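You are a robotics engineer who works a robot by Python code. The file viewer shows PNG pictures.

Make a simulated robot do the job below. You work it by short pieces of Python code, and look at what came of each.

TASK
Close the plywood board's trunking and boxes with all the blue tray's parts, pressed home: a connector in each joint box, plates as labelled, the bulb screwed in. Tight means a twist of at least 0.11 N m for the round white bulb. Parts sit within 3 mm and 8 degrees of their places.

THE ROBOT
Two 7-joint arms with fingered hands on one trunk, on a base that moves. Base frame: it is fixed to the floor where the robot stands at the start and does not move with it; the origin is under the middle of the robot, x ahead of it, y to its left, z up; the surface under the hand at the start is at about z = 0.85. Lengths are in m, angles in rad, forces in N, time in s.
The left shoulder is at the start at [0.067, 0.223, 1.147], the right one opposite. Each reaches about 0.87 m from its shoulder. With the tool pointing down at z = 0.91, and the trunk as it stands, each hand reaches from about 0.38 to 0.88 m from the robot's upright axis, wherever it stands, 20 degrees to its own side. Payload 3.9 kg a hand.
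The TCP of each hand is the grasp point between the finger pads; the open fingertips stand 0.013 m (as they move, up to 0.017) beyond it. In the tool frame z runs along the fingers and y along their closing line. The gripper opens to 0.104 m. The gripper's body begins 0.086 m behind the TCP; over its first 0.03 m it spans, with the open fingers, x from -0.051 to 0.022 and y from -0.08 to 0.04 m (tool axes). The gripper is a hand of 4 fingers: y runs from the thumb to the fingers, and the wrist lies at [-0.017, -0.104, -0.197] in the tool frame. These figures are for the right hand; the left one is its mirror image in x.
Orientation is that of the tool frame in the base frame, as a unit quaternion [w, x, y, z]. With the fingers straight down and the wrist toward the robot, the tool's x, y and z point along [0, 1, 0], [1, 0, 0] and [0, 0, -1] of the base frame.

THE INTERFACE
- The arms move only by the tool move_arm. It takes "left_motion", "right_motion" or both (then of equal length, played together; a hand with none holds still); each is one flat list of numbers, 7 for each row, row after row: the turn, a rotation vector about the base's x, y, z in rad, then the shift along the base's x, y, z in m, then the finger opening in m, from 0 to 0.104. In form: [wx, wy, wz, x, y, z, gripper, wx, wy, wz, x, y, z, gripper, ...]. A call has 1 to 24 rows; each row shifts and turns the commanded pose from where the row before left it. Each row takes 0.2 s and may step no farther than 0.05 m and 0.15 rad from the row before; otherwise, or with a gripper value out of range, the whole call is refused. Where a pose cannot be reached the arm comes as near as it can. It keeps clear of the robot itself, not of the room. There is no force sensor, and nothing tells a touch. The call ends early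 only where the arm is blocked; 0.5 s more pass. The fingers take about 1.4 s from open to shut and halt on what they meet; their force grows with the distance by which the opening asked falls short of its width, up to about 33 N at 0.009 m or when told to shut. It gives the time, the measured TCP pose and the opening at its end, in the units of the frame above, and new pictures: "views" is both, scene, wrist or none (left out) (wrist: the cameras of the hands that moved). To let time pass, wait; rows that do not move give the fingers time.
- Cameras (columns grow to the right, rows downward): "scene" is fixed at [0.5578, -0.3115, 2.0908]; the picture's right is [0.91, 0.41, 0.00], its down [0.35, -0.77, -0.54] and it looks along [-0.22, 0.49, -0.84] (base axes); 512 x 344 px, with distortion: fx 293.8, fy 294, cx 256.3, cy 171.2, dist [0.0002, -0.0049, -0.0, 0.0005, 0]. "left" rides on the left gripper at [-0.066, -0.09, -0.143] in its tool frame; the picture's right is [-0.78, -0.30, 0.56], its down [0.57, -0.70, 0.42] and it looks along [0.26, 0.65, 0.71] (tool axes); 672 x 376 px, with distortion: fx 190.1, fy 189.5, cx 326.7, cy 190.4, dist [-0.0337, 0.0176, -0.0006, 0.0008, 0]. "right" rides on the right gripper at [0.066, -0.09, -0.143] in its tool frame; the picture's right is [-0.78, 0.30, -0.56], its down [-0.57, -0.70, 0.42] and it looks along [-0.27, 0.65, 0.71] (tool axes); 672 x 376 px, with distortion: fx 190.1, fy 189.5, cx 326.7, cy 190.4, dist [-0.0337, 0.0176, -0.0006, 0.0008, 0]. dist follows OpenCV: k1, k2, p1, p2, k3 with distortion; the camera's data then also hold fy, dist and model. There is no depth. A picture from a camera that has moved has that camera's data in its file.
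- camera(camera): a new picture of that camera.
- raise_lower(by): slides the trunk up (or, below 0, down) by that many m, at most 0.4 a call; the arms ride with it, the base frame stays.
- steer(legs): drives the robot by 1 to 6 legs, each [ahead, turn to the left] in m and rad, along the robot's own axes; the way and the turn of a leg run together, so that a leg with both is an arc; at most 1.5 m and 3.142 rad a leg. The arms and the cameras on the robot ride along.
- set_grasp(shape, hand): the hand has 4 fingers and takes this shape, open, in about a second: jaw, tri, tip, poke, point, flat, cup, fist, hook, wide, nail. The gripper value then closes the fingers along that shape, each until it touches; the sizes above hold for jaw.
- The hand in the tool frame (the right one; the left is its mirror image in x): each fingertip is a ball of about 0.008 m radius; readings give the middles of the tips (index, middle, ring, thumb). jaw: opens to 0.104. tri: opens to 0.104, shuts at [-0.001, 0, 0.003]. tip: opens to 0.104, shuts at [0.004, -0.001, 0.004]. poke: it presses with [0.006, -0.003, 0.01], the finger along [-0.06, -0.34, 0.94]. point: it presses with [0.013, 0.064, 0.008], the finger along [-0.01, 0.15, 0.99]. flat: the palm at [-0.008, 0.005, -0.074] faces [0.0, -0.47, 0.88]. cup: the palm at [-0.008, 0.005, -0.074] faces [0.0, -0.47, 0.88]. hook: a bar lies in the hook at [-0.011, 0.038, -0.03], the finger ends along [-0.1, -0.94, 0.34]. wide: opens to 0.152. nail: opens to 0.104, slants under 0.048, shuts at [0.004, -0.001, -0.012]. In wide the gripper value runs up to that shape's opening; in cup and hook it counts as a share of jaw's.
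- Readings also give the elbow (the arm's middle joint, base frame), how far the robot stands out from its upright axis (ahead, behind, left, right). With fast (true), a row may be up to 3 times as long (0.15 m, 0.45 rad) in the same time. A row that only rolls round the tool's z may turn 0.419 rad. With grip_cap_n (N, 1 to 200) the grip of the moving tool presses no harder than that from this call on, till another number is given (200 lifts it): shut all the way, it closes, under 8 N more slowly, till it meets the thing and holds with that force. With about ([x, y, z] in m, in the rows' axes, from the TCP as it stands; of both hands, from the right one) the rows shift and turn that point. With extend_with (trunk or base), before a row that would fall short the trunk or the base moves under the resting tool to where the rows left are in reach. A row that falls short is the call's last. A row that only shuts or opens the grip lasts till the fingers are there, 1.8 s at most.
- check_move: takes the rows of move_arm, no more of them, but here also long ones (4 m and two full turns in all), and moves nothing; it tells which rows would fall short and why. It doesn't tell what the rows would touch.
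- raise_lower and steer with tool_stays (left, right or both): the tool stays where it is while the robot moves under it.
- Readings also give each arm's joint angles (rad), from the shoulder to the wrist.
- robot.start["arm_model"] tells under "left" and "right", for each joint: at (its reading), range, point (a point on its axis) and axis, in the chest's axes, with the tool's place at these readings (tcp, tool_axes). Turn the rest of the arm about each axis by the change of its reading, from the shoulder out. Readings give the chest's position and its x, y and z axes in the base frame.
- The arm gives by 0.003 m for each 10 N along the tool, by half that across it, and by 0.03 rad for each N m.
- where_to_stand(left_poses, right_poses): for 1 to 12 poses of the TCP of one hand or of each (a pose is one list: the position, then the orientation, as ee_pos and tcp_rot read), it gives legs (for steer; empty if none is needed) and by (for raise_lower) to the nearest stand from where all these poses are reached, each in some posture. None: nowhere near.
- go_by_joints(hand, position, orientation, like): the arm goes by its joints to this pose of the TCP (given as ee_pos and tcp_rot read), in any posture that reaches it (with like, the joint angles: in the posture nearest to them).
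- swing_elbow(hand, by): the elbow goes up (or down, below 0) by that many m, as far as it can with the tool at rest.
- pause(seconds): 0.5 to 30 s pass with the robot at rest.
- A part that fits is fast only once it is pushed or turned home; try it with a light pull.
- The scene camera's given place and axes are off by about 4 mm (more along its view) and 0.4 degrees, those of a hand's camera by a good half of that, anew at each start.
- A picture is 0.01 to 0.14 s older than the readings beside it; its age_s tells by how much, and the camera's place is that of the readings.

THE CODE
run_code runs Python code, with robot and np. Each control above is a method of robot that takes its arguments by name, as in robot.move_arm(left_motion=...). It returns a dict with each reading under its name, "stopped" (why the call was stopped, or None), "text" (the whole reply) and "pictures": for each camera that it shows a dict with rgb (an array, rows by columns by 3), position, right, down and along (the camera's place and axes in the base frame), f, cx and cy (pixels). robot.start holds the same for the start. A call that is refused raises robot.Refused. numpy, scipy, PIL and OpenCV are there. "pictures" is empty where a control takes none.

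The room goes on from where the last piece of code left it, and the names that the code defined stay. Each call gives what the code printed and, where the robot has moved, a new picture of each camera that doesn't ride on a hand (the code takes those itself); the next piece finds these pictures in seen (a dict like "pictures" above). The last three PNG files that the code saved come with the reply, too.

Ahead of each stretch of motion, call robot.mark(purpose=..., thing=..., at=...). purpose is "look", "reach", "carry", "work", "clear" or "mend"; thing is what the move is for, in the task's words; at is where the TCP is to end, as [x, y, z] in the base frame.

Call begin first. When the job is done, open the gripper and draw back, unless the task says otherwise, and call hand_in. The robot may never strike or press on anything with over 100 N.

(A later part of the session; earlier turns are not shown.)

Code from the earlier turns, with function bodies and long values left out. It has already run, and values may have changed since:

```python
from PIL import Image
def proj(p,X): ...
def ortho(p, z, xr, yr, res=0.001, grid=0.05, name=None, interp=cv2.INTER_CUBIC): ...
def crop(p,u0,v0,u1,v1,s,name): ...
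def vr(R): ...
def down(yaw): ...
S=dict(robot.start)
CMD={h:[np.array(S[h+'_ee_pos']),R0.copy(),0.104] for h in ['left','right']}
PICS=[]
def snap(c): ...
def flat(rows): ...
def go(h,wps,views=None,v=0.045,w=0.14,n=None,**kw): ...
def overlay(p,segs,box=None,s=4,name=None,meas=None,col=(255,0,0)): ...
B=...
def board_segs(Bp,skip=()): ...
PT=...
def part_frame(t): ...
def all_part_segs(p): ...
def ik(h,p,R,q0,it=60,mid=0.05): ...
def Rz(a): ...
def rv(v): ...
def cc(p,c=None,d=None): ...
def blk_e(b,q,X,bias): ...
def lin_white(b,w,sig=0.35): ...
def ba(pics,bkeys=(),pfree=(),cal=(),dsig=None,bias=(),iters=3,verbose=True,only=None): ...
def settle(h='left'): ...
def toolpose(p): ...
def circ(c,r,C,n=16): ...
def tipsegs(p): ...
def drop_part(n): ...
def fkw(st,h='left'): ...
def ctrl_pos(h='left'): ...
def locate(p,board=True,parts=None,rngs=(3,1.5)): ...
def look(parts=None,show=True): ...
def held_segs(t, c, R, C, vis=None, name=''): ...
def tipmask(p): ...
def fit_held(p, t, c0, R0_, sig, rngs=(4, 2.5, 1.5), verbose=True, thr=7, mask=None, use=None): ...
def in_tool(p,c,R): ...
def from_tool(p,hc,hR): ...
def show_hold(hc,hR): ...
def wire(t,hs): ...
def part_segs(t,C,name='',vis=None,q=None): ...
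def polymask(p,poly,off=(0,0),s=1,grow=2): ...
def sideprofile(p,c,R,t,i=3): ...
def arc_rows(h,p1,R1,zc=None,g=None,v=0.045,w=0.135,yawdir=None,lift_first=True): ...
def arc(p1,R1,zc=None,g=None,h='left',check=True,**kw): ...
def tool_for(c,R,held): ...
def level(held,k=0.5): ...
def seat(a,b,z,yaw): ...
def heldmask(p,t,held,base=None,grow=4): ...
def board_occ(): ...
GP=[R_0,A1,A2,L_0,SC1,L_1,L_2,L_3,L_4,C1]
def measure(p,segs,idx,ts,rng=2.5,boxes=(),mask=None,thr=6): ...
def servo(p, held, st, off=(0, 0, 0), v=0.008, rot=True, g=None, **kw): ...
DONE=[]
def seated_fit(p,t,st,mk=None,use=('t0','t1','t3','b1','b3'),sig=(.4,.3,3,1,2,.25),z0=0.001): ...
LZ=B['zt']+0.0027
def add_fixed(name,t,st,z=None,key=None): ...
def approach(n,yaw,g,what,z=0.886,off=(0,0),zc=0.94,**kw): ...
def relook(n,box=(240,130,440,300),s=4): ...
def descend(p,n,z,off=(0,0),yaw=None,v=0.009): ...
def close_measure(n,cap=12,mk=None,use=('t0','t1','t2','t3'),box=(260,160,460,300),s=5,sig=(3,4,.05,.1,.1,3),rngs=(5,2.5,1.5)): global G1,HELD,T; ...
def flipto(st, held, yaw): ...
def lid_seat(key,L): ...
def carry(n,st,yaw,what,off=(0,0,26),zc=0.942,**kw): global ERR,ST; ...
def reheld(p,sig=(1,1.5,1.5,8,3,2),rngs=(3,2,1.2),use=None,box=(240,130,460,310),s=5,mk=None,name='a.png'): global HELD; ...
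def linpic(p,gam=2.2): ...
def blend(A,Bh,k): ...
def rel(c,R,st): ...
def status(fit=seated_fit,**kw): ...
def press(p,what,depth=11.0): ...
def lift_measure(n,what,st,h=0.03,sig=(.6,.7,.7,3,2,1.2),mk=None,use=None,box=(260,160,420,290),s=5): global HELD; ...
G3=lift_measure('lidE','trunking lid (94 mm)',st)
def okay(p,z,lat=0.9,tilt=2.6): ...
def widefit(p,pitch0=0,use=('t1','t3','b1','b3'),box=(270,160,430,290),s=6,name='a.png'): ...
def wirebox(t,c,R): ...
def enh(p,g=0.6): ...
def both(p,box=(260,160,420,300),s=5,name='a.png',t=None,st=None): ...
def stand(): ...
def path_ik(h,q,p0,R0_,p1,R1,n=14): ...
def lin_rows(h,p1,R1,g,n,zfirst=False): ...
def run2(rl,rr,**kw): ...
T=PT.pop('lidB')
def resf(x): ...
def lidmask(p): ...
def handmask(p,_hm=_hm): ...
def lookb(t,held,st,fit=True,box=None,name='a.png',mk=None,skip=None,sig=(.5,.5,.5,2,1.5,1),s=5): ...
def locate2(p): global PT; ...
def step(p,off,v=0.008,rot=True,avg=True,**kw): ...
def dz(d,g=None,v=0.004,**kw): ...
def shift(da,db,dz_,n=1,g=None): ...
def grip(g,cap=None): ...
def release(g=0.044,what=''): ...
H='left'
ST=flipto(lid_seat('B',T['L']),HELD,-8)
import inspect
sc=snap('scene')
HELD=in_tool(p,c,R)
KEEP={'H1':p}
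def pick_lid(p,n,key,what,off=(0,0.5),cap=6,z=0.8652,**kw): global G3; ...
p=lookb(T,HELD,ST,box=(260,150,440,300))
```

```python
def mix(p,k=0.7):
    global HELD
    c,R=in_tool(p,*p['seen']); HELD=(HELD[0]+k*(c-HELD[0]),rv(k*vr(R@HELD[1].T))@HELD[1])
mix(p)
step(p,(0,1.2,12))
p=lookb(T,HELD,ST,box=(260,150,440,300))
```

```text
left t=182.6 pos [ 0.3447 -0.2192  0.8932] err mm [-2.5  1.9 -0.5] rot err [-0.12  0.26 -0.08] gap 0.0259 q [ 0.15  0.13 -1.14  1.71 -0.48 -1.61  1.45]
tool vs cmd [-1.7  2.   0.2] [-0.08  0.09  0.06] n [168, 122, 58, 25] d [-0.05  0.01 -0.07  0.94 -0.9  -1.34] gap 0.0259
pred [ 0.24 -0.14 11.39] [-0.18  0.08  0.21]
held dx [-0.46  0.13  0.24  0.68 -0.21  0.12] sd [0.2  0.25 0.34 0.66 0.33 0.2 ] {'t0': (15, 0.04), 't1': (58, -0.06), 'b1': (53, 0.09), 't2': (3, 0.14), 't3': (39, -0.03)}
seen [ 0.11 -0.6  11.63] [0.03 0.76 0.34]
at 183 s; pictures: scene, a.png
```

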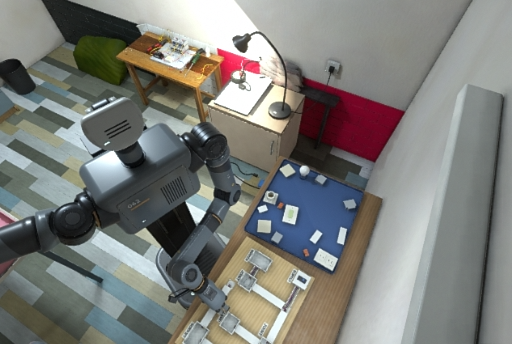

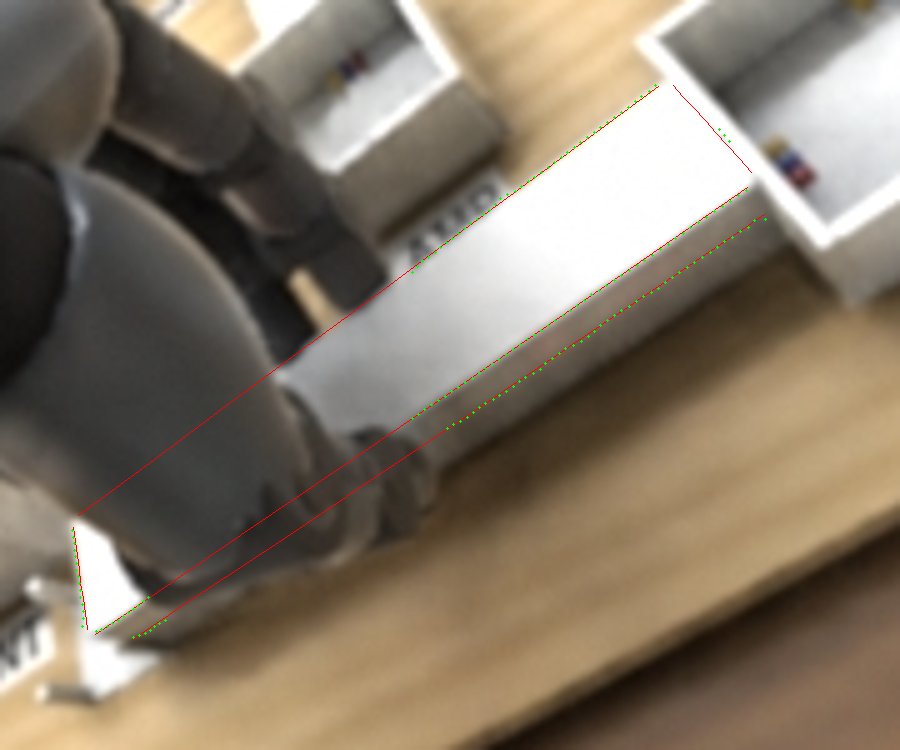

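```python
mix(p,0.4)
step(p,(0,0.1,2.6),v=0.004,avg=False)
p=lookb(T,HELD,ST,box=(260,150,440,300))
```

```text
left t=183.4 pos [ 0.3436 -0.2189  0.8865] err mm [-3.4  1.8  1.6] rot err [0.13 0.11 0.09] gap 0.0255 q [ 0.15  0.13 -1.15  1.68 -0.48 -1.59  1.47]
tool vs cmd [-1.9  1.1  0.6] [ 0.13 -0.03  0.29] n [155, 122, 58, 28] d [ 0.03  0.02 -0.06  1.15 -2.52  0.89] gap 0.0255
pred [-0.06 -0.84  2.98] [ 0.22 -0.09  0.23]
held dx [-0.01  0.09 -0.05  0.01  1.24  0.01] sd [0.15 0.25 0.34 0.72 0.31 0.19] {'t0': (14, 0.06), 't1': (57, -0.23), 'b1': (41, 0.31), 't2': (15, -0.03), 't3': (27, 0.05)}
seen [-0.15 -0.85  2.92] [-1.01 -0.08  0.24]
at 183 s; pictures: scene, a.png
```

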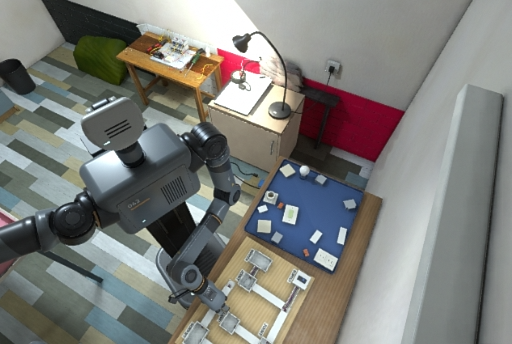

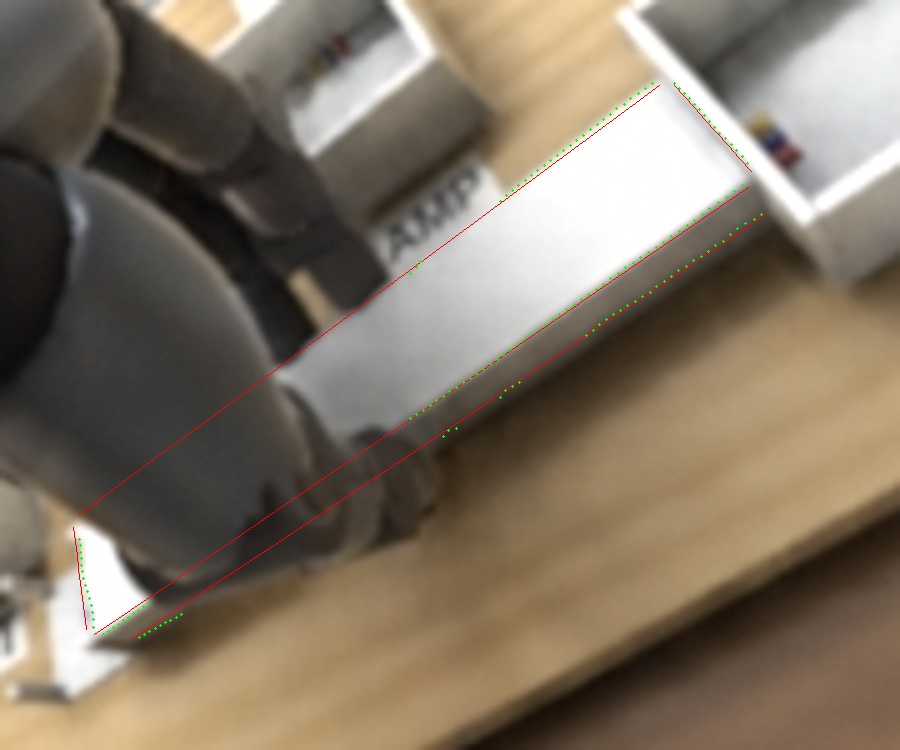

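```python
what='trunking lid (socket box to end cap)'
robot.mark(purpose='work',thing=what,at=[float(x) for x in tool_for(*ST,HELD)[0]])
d=12.0
go(H,[(CMD[H][0]+Rz(B['yaw'])@np.array([0.1,1.3,-2.0])*1e-3,None,None),(CMD[H][0]+Rz(B['yaw'])@np.array([0.1,1.3,-2.9-d])*1e-3,None,None)],v=0.003,grip_cap_n=16)
p,r_=status(z0=0.0005)
overlay(cc(p),p['hsegs'],(260,150,440,300),5,'a.png',p['hmeas']); print(np.round(p['tips']*1e3,1).tolist())
```

```text
left t=184.9 pos [ 0.3453 -0.2182  0.8788] err mm [-2.   1.2  8.8] rot err [-0.32 -0.42  0.17] gap 0.0248 q [ 0.14  0.13 -1.15  1.66 -0.5  -1.56  1.48]
tool vs cmd [-1.7  0.3  9.3] [-0.42 -0.39  0.31] n [144, 122, 58, 28] d [ 0.05 -0.01 -0.03  0.69 -0.68  0.16] gap 0.0248
pred [ 0.34 -0.37 -3.18] [-0.27 -0.52  0.25]
seatfit [-0.25  0.25  0.31] [-0.13  0.26 -0.07]
[[-8.1, 18.4, 3.2], [11.2, 16.9, 3.0], [30.2, -5.4, -64.1], [0.6, -20.9, 1.3]]
at 185 s; pictures: scene, a.png
```

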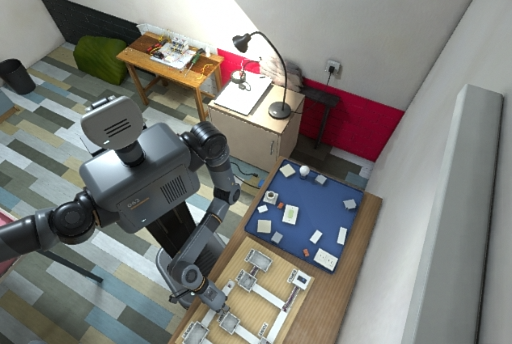

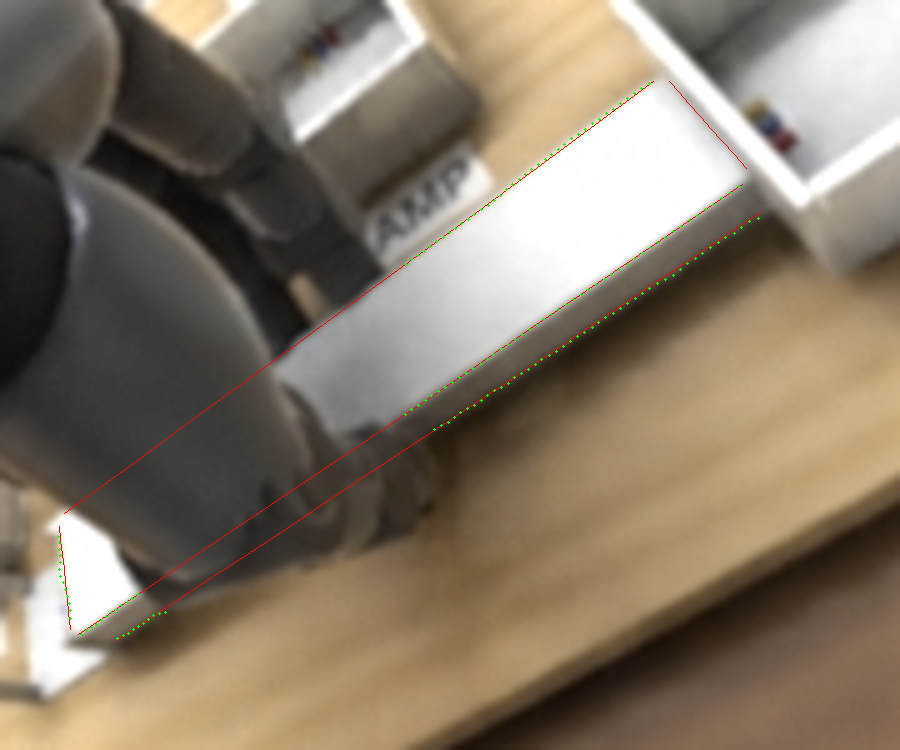

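```python
dz(d+1.8); p,r_=status(z0=0.0005)
overlay(cc(p),p['hsegs'],(260,150,440,300),5,'a.png',p['hmeas'])
```

```text
left t=185.9 pos [ 0.346  -0.2179  0.8813] err mm [-1.3  1.5 -2.5] rot err [ 0.3   0.26 -0.06] gap 0.024 q [ 0.15  0.14 -1.16  1.68 -0.48 -1.58  1.48]
tool vs cmd [-1.7  0.6 -2.5] [0.18 0.06 0.2 ] n [148, 122, 58, 27] d [-0.01  0.02 -0.07  1.41 -0.89  0.7 ] gap 0.024
pred [ 0.26 -0.02 -1.26] [0.26 0.01 0.14]
seatfit [-0.16  0.18  0.11] [-0.09  0.24 -0.07]
at 186 s; pictures: scene, a.png
```

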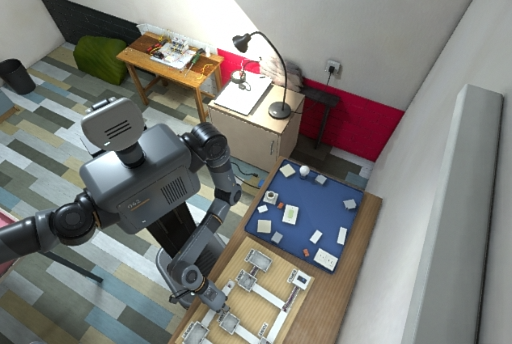

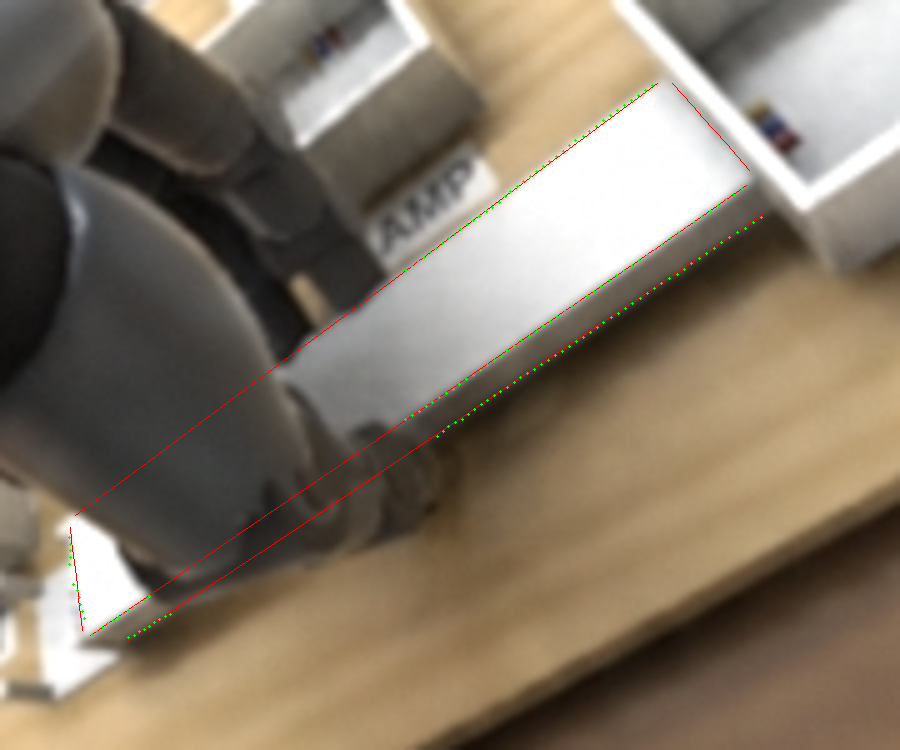

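```python
add_fixed('lidH',T,ST,LZ,'H')
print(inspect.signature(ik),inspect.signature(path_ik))
t=PT['lidD']
for z in (0.886,0.866):
    rows=arc_rows('left',[t['x'],t['y'],z],down(t['yaw']-90),0.94,0.044)
    print(len(rows),robot.check_move(left_motion=flat(rows))['text'])
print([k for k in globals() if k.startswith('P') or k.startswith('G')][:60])
print([(q['cam'],q['id']) for q in GP])
ortho(GP[0] if GP[0]['cam']=='scene' else sc,0.861,(0.27,0.78),(0.05,0.55),0.0005,0.05,'a.png')
```

```text
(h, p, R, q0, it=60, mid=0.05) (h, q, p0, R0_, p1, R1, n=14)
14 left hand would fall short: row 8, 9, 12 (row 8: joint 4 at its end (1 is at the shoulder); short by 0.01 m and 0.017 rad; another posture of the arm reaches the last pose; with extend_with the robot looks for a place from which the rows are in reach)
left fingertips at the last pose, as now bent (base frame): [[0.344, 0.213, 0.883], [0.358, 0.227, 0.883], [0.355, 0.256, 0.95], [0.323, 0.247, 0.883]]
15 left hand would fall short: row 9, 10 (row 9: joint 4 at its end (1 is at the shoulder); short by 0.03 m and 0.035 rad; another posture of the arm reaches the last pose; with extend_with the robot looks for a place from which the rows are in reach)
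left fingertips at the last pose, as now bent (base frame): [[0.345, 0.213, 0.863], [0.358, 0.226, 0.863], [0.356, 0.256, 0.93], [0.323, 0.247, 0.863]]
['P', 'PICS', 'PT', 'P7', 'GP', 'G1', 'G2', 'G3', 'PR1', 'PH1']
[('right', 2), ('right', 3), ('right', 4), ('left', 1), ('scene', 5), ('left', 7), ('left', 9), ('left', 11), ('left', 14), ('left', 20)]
at 186 s; pictures: scene, a.png
```

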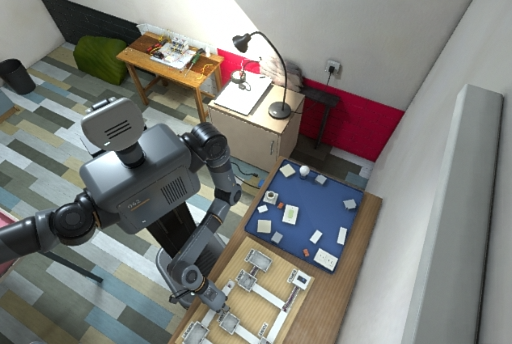

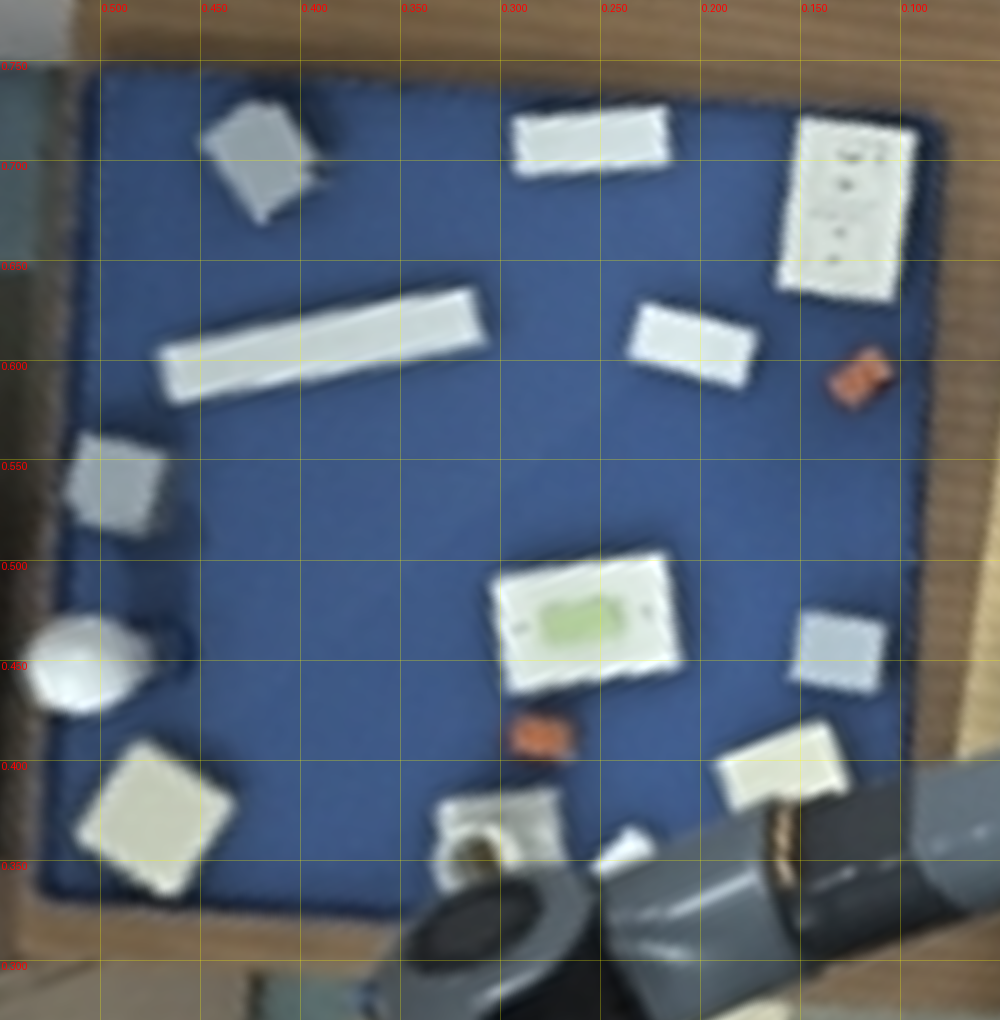

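```python
print(len(PICS),type(PICS))
def sees(p,X):
    uv=proj(cc(p) if 'd' in p else p,np.array(X)); h,w=p['rgb'].shape[:2]
    return uv, (0<uv[0]<w and 0<uv[1]<h)
for q in (PICS if isinstance(PICS,list) else PICS.values()):
    uv,ok=sees(q,[0.33,0.24,0.86]); dist=np.linalg.norm(q['position']-[0.33,0.24,0.86])
    if ok and q['cam']!='scene' and dist<0.45: print(q['id'],q['cam'],uv.round(),round(dist,3),q['position'].round(3),'d' in q)
ortho(cc(GP[4]),0.861,(0.28,0.44),(0.10,0.36),0.00025,0.02,'a.png')
```

```text
123 <class 'list'>
1 left [597. 242.] 0.286 [0.328 0.35  1.124] True
43 left [340. 137.] 0.275 [0.3   0.455 1.028] True
44 left [334. 126.] 0.264 [0.303 0.455 1.01 ] True
45 left [334. 127.] 0.264 [0.303 0.455 1.011] True
46 left [345. 140.] 0.282 [0.303 0.456 1.04 ] True
58 left [619. 119.] 0.22 [0.373 0.375 1.028] True
59 left [642.  94.] 0.206 [0.372 0.376 1.009] True
60 left [640.  95.] 0.206 [0.371 0.375 1.01 ] True
61 left [606. 131.] 0.226 [0.372 0.375 1.037] True
at 186 s; pictures: a.png
```

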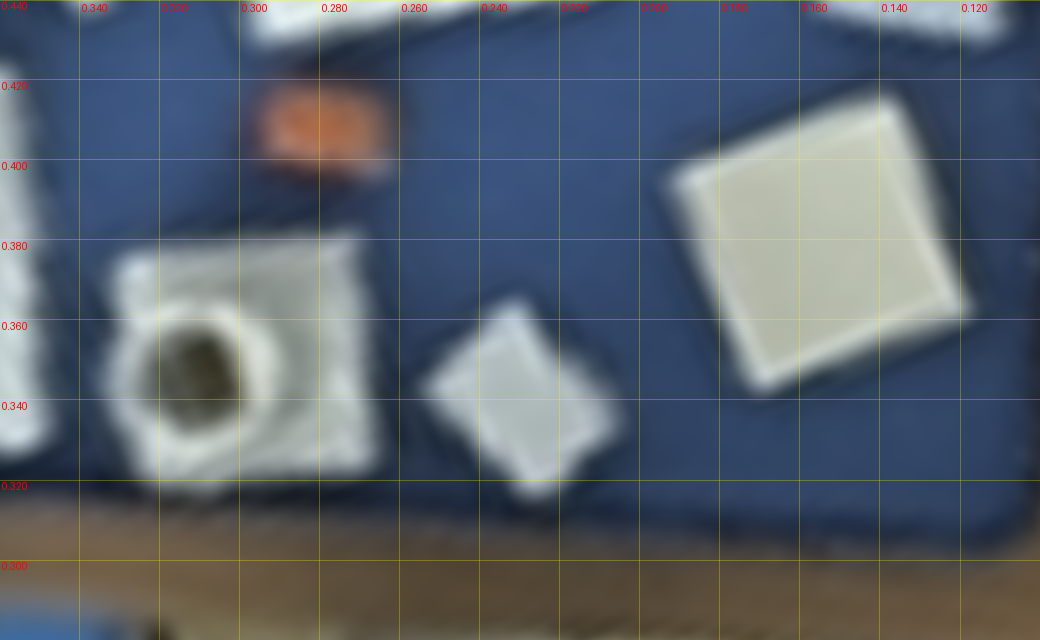

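```python
PI={q['id']:q for q in PICS}
ims=[ortho(cc(PI[i]),0.8505,(0.29,0.39),(0.17,0.33),0.00025,0.02) for i in (1,58,61)]
I=Image.new('RGB',(ims[0].width*2,ims[0].height*2))
for k,im in enumerate(ims): I.paste(im,((k%2)*im.width,(k//2)*im.height))
I.save('a.png')
crop(PI[1],520,160,672,330,6,'b.png'); crop(PI[61],520,40,672,230,6,'c.png')
```

```text
at 186 s; pictures: a.png, b.png, c.png
```

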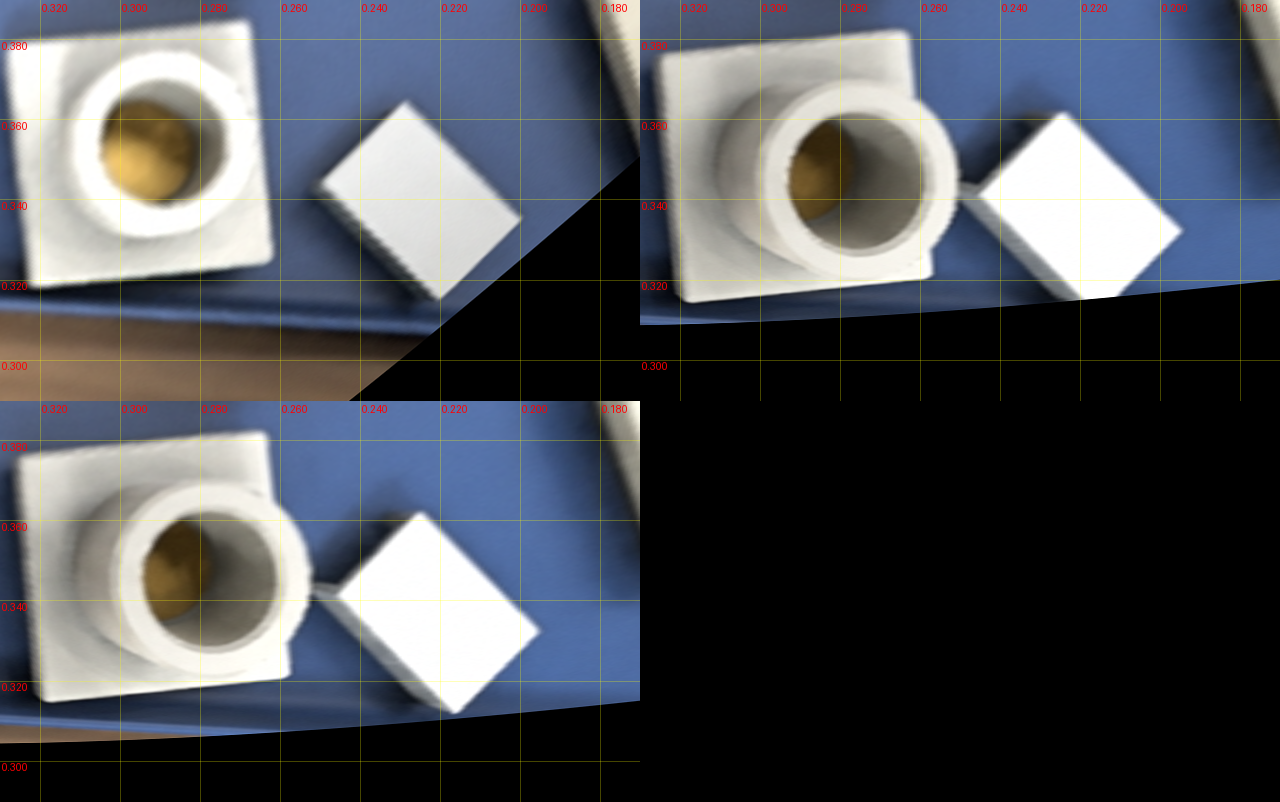

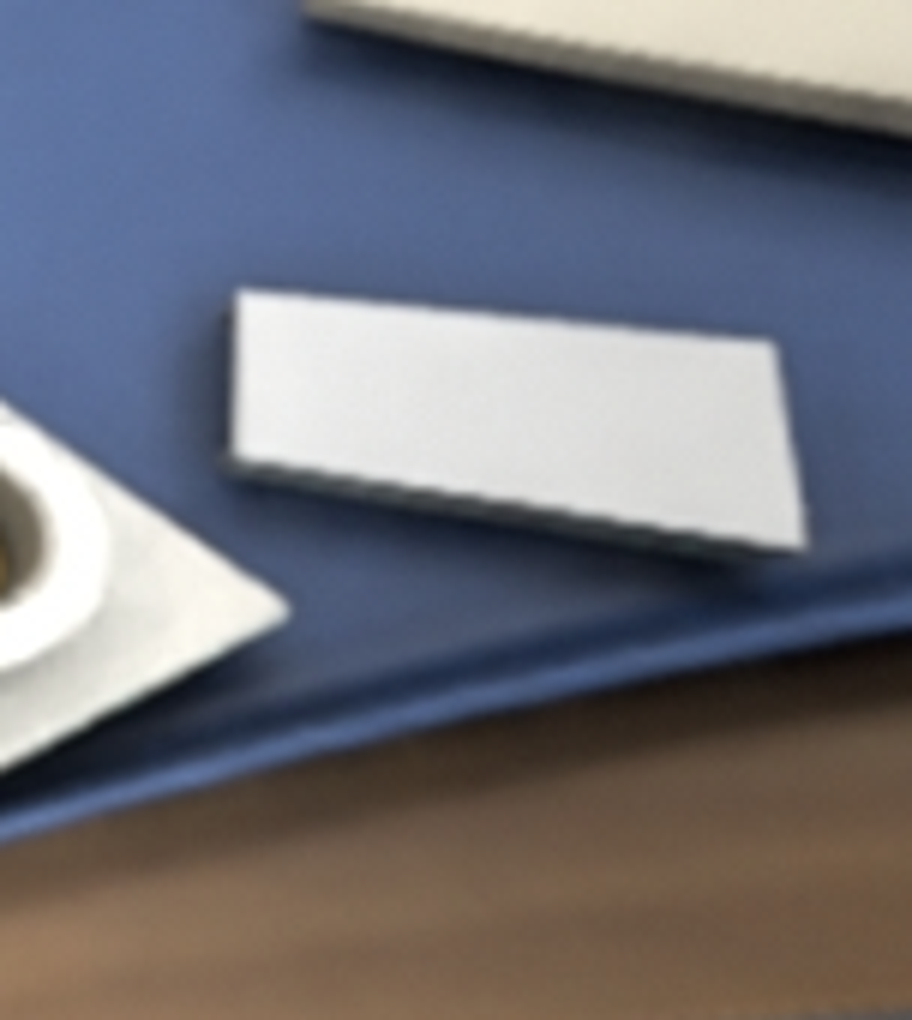

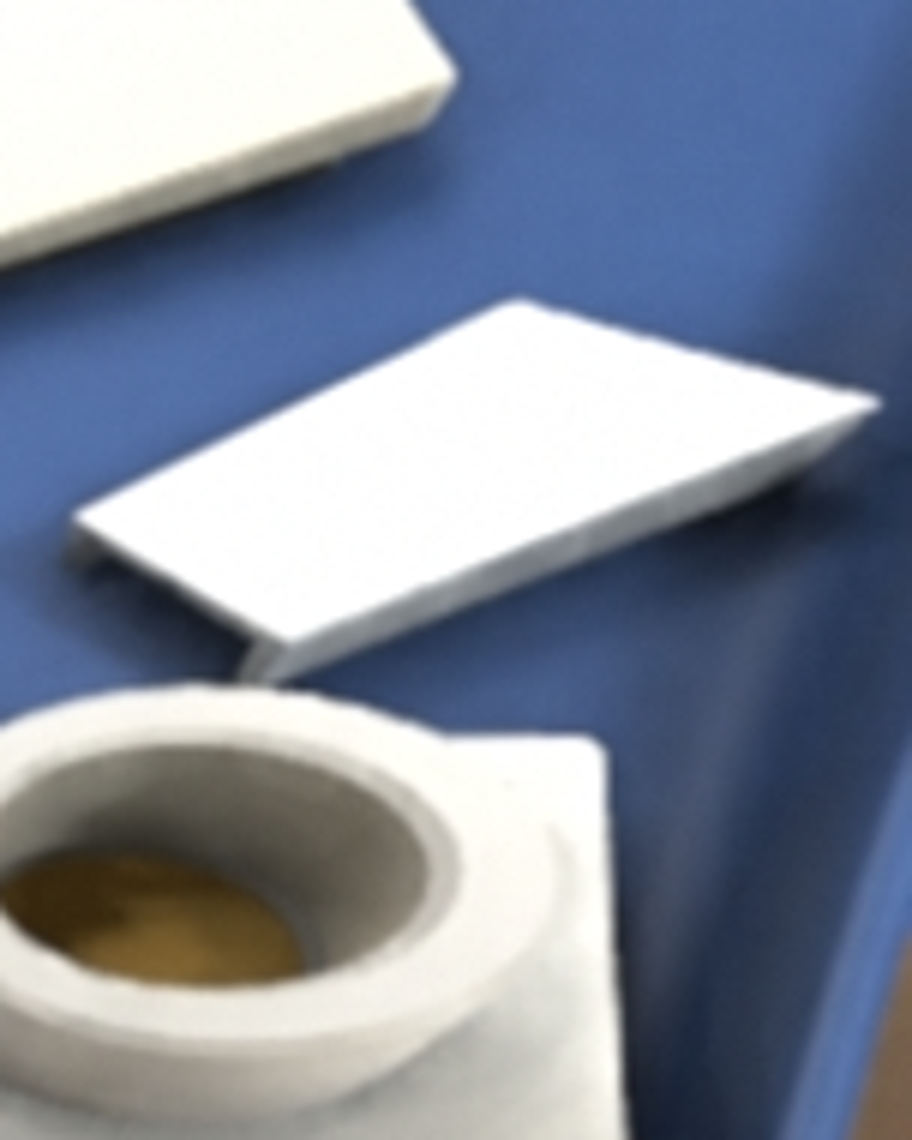

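```python
def arc_rows(h,p1,R1,zc=None,g=None,v=0.045,w=0.135,yawdir=None,bulge=None,start=None,gfast=1.6):
    p0,R0_,g0=CMD[h] if start is None else start; p1=np.array(p1,float); g=g0 if g is None else g
    zc=max(p0[2],p1[2]) if zc is None else max(zc,p0[2],p1[2])
    a=vr(R1@R0_.T)
    if yawdir is not None and a[2]*yawdir<0 and abs(a[2])>1: a=a/np.linalg.norm(a)*(np.linalg.norm(a)-2*np.pi)
    Dh=np.linalg.norm((p1-p0)[:2]); u=np.linspace(0,1,400)
    up=zc-p0[2];dn=zc-p1[2]; tot=up+dn+Dh+0.25*np.linalg.norm(a)*0.3+1e-9
    u0=0.55*up/tot;u1=1-0.55*dn/tot
    ss=lambda x:(lambda y:y*y*(3-2*y))(np.clip(x,0,1))
    s=ss((u-u0)/(u1-u0)); ua=min(0.5,max(2.2*up/tot,1e-6));ub=min(0.5,max(2.2*dn/tot,1e-6))
    z=p0[2]+up*np.sin(np.clip(u/ua,0,1)*np.pi/2)-dn*(1-np.sin(np.clip((1-u)/ub,0,1)*np.pi/2))
    X=np.c_[p0[0]+(p1[0]-p0[0])*s,p0[1]+(p1[1]-p0[1])*s,z]
    if bulge is not None: X[:,:2]+=np.outer(4*s*(1-s),bulge)
    cost=np.r_[0,np.cumsum(np.maximum(np.linalg.norm(np.diff(X,axis=0),axis=1)/v,np.diff(s)*np.linalg.norm(a)/w))]
    n=max(2,int(np.ceil(cost[-1]))+2)
    wts=np.ones(n);wts[0]=.55;wts[-1]=.35
    if n>3: wts[-2]=.75
    cs=np.r_[0,np.cumsum(wts)]/wts.sum()*cost[-1]; ui=np.interp(cs,cost+u*1e-9,u)
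    Xi=np.array([np.interp(ui,u,X[:,k]) for k in range(3)]).T; si=np.interp(ui,u,s); Xi[-1]=p1; si[-1]=1
    return np.array([list(a*(si[i+1]-si[i]))+list(Xi[i+1]-Xi[i])+[g0+(g-g0)*min(1,si[i+1]*gfast)] for i in range(n)])
t=PT['lidD']
for bl in (0.06,0.1):
  for z in (0.886,0.866):
    rows=arc_rows('left',[t['x'],t['y'],z],down(t['yaw']-90),0.925,0.044,bulge=[bl,0])
    print(len(rows),robot.check_move(left_motion=flat(rows))['text'].split('\n')[0])
print(S.keys())
```

```text
14 every row is in reach
15 every row is in reach
15 every row is in reach
15 every row is in reach
dict_keys(['stopped', 'text', 'time', 'left_ee_pos', 'left_tcp_rot', 'left_finger_gap', 'left_shape', 'left_fingertips', 'left_joint angles', 'left_elbow', 'right_ee_pos', 'right_tcp_rot', 'right_finger_gap', 'right_shape', 'right_fingertips', 'right_joint angles', 'right_elbow', 'trunk travel left (down, up)', 'robot x, y, heading', 'stands out', 'chest position', 'chest axes', 'pictures', 'arm_model', 'taken', "right joints allow a turn about the tool's z of", 'stopped in leg 1', "left joints allow a turn about the tool's z of"])
at 186 s; pictures: scene
```

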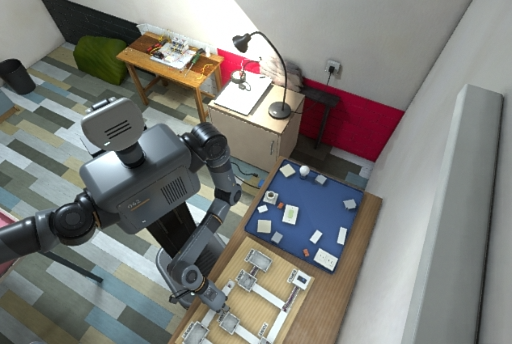

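```python
release(0.036,'trunking lid (socket box to end cap)')
p=approach('lidD',PT['lidD']['yaw']-90,0.036,'trunking lid (joint box to switch box)',z=0.883,off=(-0.8,2.5),zc=0.927,bulge=[0.075,0])
KEEP['D1']=p
tp,tR=toolpose(p); c,R=part_frame(PT['lidD']); print('lid in tool',(tR.T@(c-tp)*1e3).round(1))
crop(p,0,0,672,376,2,'b.png')
```

```text
left t=187.2 pos [ 0.3456 -0.2161  0.883 ] err mm [-1.7  3.3 -0.8] rot err [0.13 0.11 0.02] gap 0.036 q [ 0.15  0.14 -1.16  1.68 -0.48 -1.59  1.48]
left t=191.1 pos [0.3394 0.2299 0.8839] err mm [-1.4  2.8 -0.1] rot err [-0.04  0.11 -0.11] gap 0.0367 q [-0.67  1.87 -0.74  2.07 -1.57 -0.46  2.82]
lidD moved -0.3 0.3 0.4 pts 22 tool vs cmd [-2.9  3.  -0.5] tips [[-9.0, 25.6, 4.8], [10.8, 26.4, 4.0], [-0.2, -27.6, 3.5]]
lid in tool [ 0.3  0.9 22.6]
at 191 s; pictures: scene, a.png, b.png
```

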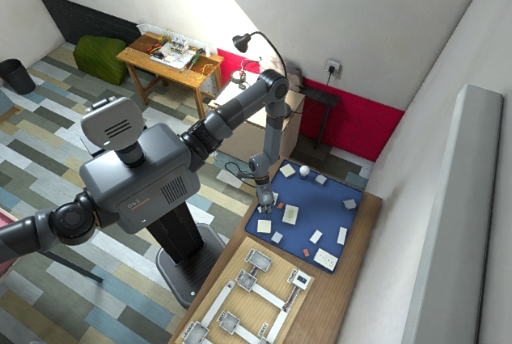

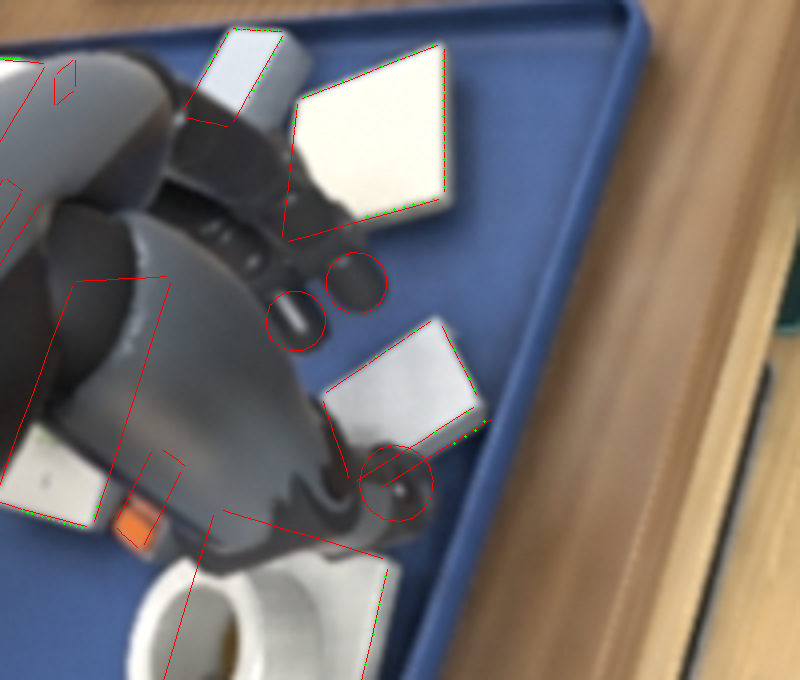

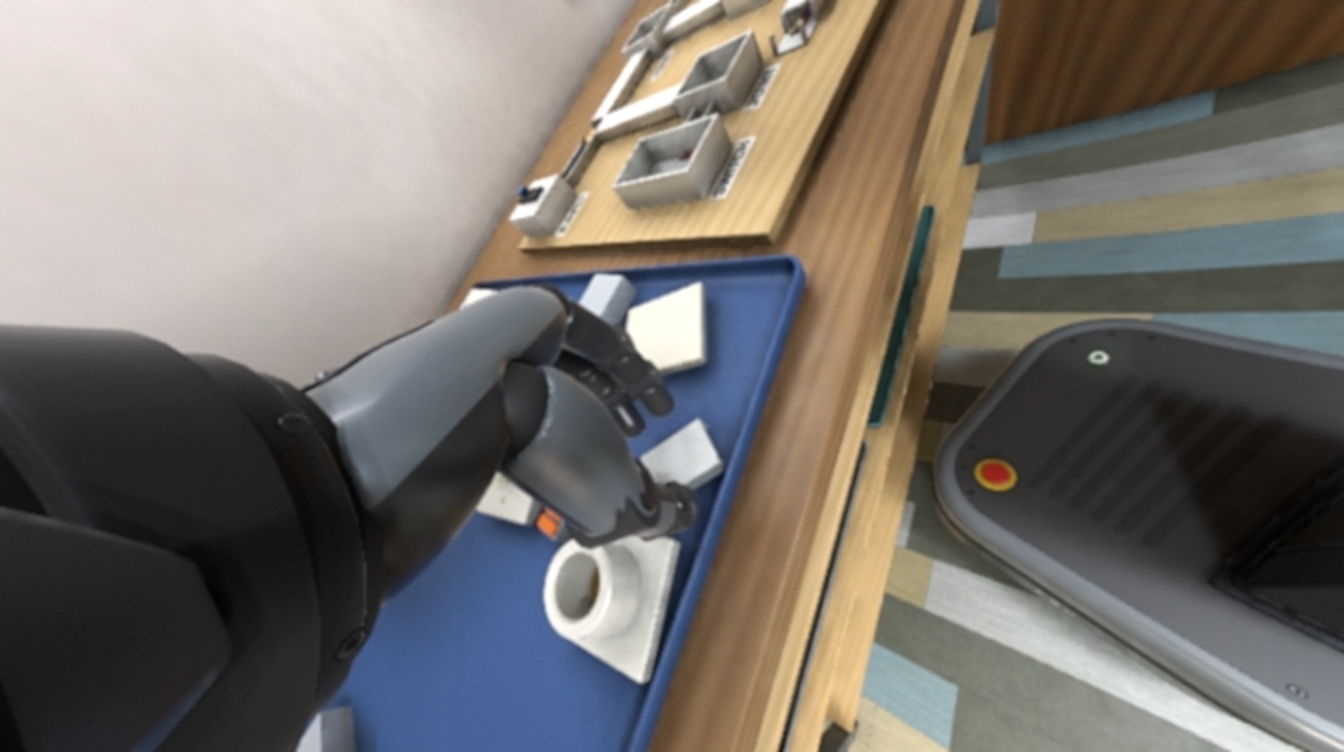

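```python
def descend(p,n,z,off=(0,0),yaw=None,v=0.009,k=0.75):
    t=PT[n]; tp,tR=toolpose(p); R=CMD['left'][1] if yaw is None else down(yaw)
    tgt=np.array([t['x'],t['y'],z])+R@np.array([off[0],off[1],0])*1e-3
    e=tp-CMD['left'][0]; e=k*e+(1-k)*np.array([-0.0012,0.002,-0.0008])
    return go('left',[(tgt-e,R,None)],v=v)
descend(p,'lidD',0.8652,(-0.8,4.6),yaw=PT['lidD']['yaw']-90,v=0.007)
p=relook('lidD'); tp,tR=toolpose(p); c,R=part_frame(PT['lidD']); print(tp.round(4),'lid in tool',(tR.T@(c-tp)*1e3).round(1))
```

```text
left t=192.1 pos [0.3438 0.2263 0.8673] err mm [-0.2  3.1  1.5] rot err [0.06 0.15 0.02] gap 0.0366 q [-0.64  1.78 -0.73  2.02 -1.56 -0.4   2.77]
lidD moved -0.1 -0.1 0.1 pts 18 tool vs cmd [-2.5  3.1  1.1] tips [[-9.0, 25.6, 4.8], [10.8, 26.4, 4.0], [-0.2, -27.6, 3.5]]
[0.3414 0.2263 0.8669] lid in tool [ 0.5 -4.3  6. ]
at 192 s; pictures: scene, a.png
```

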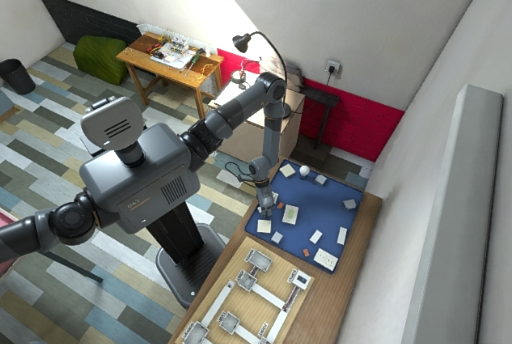

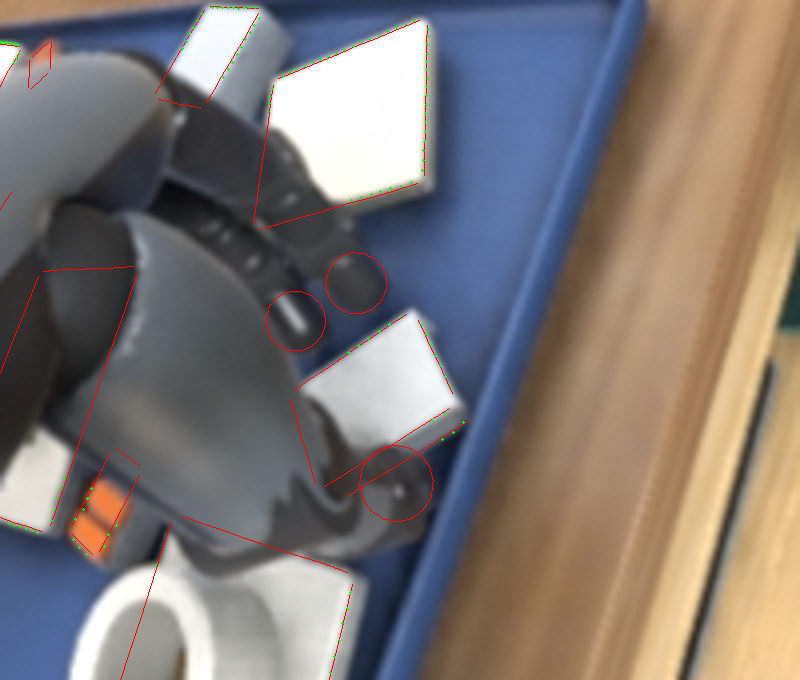

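```python
close_measure('lidD',6,box=(280,180,400,280),s=7,sig=(3,6,.05,.1,.1,4),rngs=(6,3,1.5))
```

```text
left t=192.8 pos [0.3414 0.2265 0.8678] err mm [-2.6  3.3  2. ] rot err [0.12 0.3  0.02] gap 0.0261 q [-0.64  1.78 -0.73  2.03 -1.56 -0.4   2.77]
gap 0.0203 tool z 0.8674 vs cmd [-2.8  2.7  1.6] tips [[-7.4, 15.7, 3.8], [10.9, 15.9, 4.4], [0.8, -25.0, 4.9]]
held dx [-0.07 -0.37 -0.    0.    0.    0.17] sd [0.23 0.28 0.05 0.1  0.1  0.75] {'t1': (4, -0.08), 't2': (15, -0.01), 't3': (3, -0.07)}
in tool [ 0.89 -3.94  6.48] rot [ 0.08 -0.01  0.2 ]
at 193 s; pictures: scene, a.png
```

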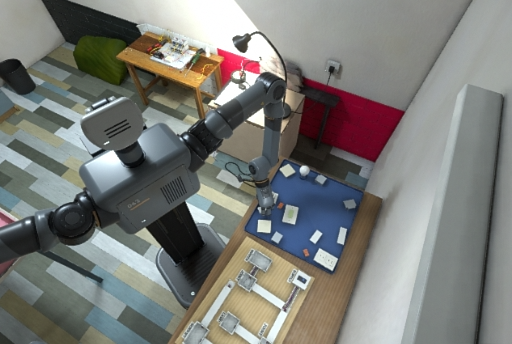

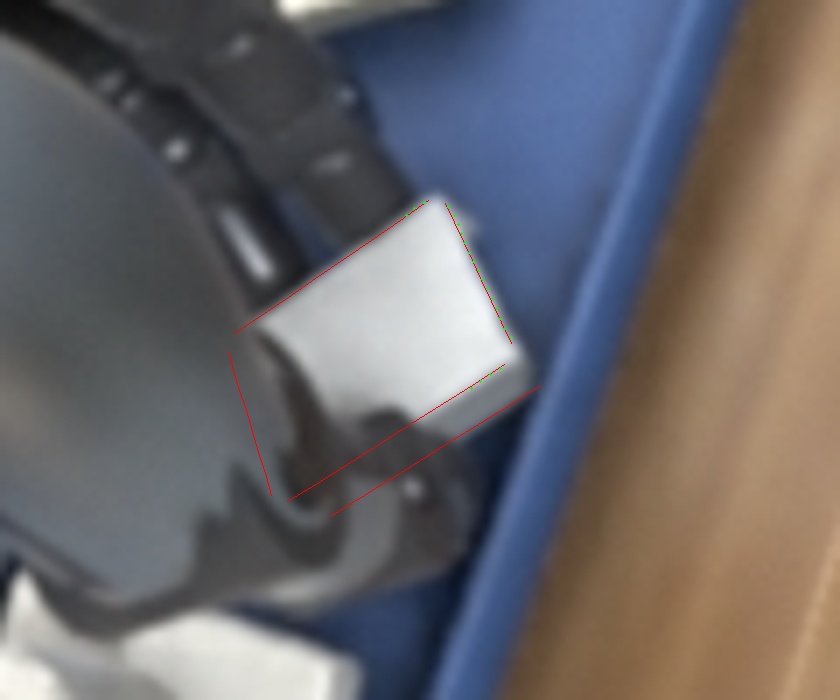

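```python
what='trunking lid (joint box to switch box)'
HELD=(HELD[0]+np.array([0,0.002,0]),HELD[1])
robot.mark(purpose='carry',thing=what,at=[float(x) for x in lid_seat('D',T['L'])[0]+[0,0,0.006]])
go('left',[(CMD['left'][0]+[0,0,0.03],None,None)],v=0.01)
p=snap('left'); p['skip']=tuple(DONE); p['mask']=heldmask(p,T,HELD); locate(p,True,[k for k in PT if k!='lidD'])
c,R=fit_held(p,T,*from_tool(p,*HELD),(.6,2,.7,3,2,1.5),mask=lidmask(p)); HELD=in_tool(p,c,R); show_hold(*HELD)
print(S['left_finger_gap'],np.round(p['tips']*1e3,1).tolist())
overlay(cc(p),p['hsegs'],(280,180,400,280),7,'a.png',p['hmeas'])
```

```text
left t=194.3 pos [0.3422 0.2246 0.8968] err mm [-1.8  1.4  1. ] rot err [0.02 0.26 0.12] gap 0.0202 q [-0.67  1.94 -0.73  2.12 -1.51 -0.49  2.82]
held dx [-0.18  0.64  0.07  1.08  0.68  0.56] sd [0.31 0.45 0.64 1.46 1.7  0.83] {'t1': (2, -0.15), 'b1': (7, 0.19), 't2': (13, 0.03), 't3': (1, 0.26)}
in tool [ 0.72 -2.57  6.41] rot [-0.6   1.06  0.76]
0.0202 [[-8.2, 16.7, 3.7], [10.9, 15.9, 4.4], [29.8, -7.2, -62.0], [0.4, -23.0, 2.5]]
at 194 s; pictures: scene, a.png
```

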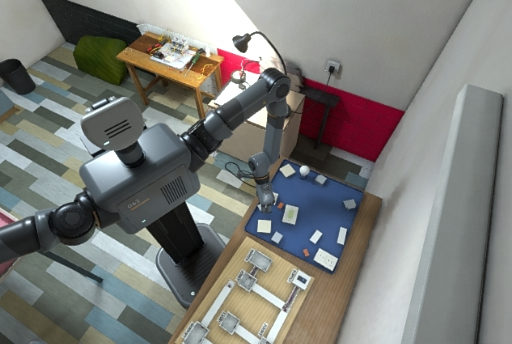

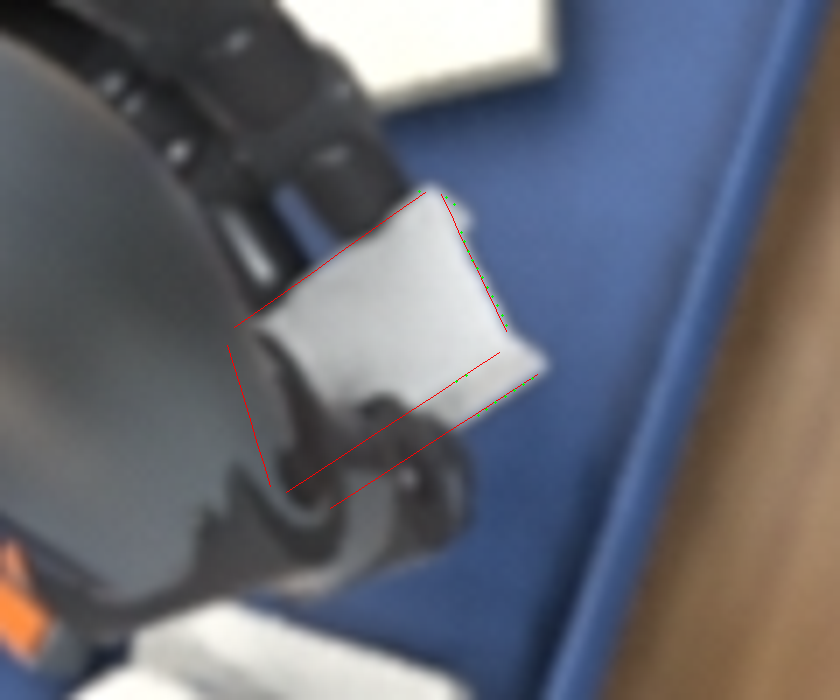

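```python
HELD=level(HELD,0.5)
carry('lidD',lid_seat('D',T['L']),-8,what,off=(1.5,-2,23.5),zc=0.922,bulge=[0.035,0])
p=lookb(T,HELD,ST,box=(280,160,420,290),s=6,sig=(.6,.8,.8,3,2,1.5)); print(np.round(p['tips']*1e3,1).tolist())
overlay(cc(p),board_segs(B,tuple(DONE))+tipsegs(p)+p['hsegs'],(240,130,460,330),5,'b.png')
```

```text
left t=196.7 pos [ 0.4237 -0.0466  0.9068] err mm [-1.4  1.5 -0.6] rot err [-0.21 -0.32 -0.38] gap 0.02 q [ 0.09  0.84 -1.08  2.19 -0.22 -1.43  1.58]
tool vs cmd [-2.9  0.6 -0.8] [-0.09 -0.28 -0.07] n [182, 85, 44, 88, 119, 75] d [-0.1  -0.03 -0.01  0.94 -0.62  0.73] gap 0.02
pred [-1.42 -1.81 23.22] [-0.05 -0.29 -0.07]
held dx [ 0.67  0.1   0.33 -1.26  0.83  2.56] sd [0.31 0.42 0.69 1.52 1.74 0.73] {'t1': (5, -0.1), 'b1': (7, 0.07), 't2': (15, -0.16)}
seen [-1.52 -1.14 23.55] [-0.88 -1.55  2.48]
[[-8.2, 16.7, 3.7], [10.9, 15.9, 4.4], [30.3, -5.7, -64.3], [0.4, -23.0, 2.5]]
at 197 s; pictures: scene, a.png, b.png
```

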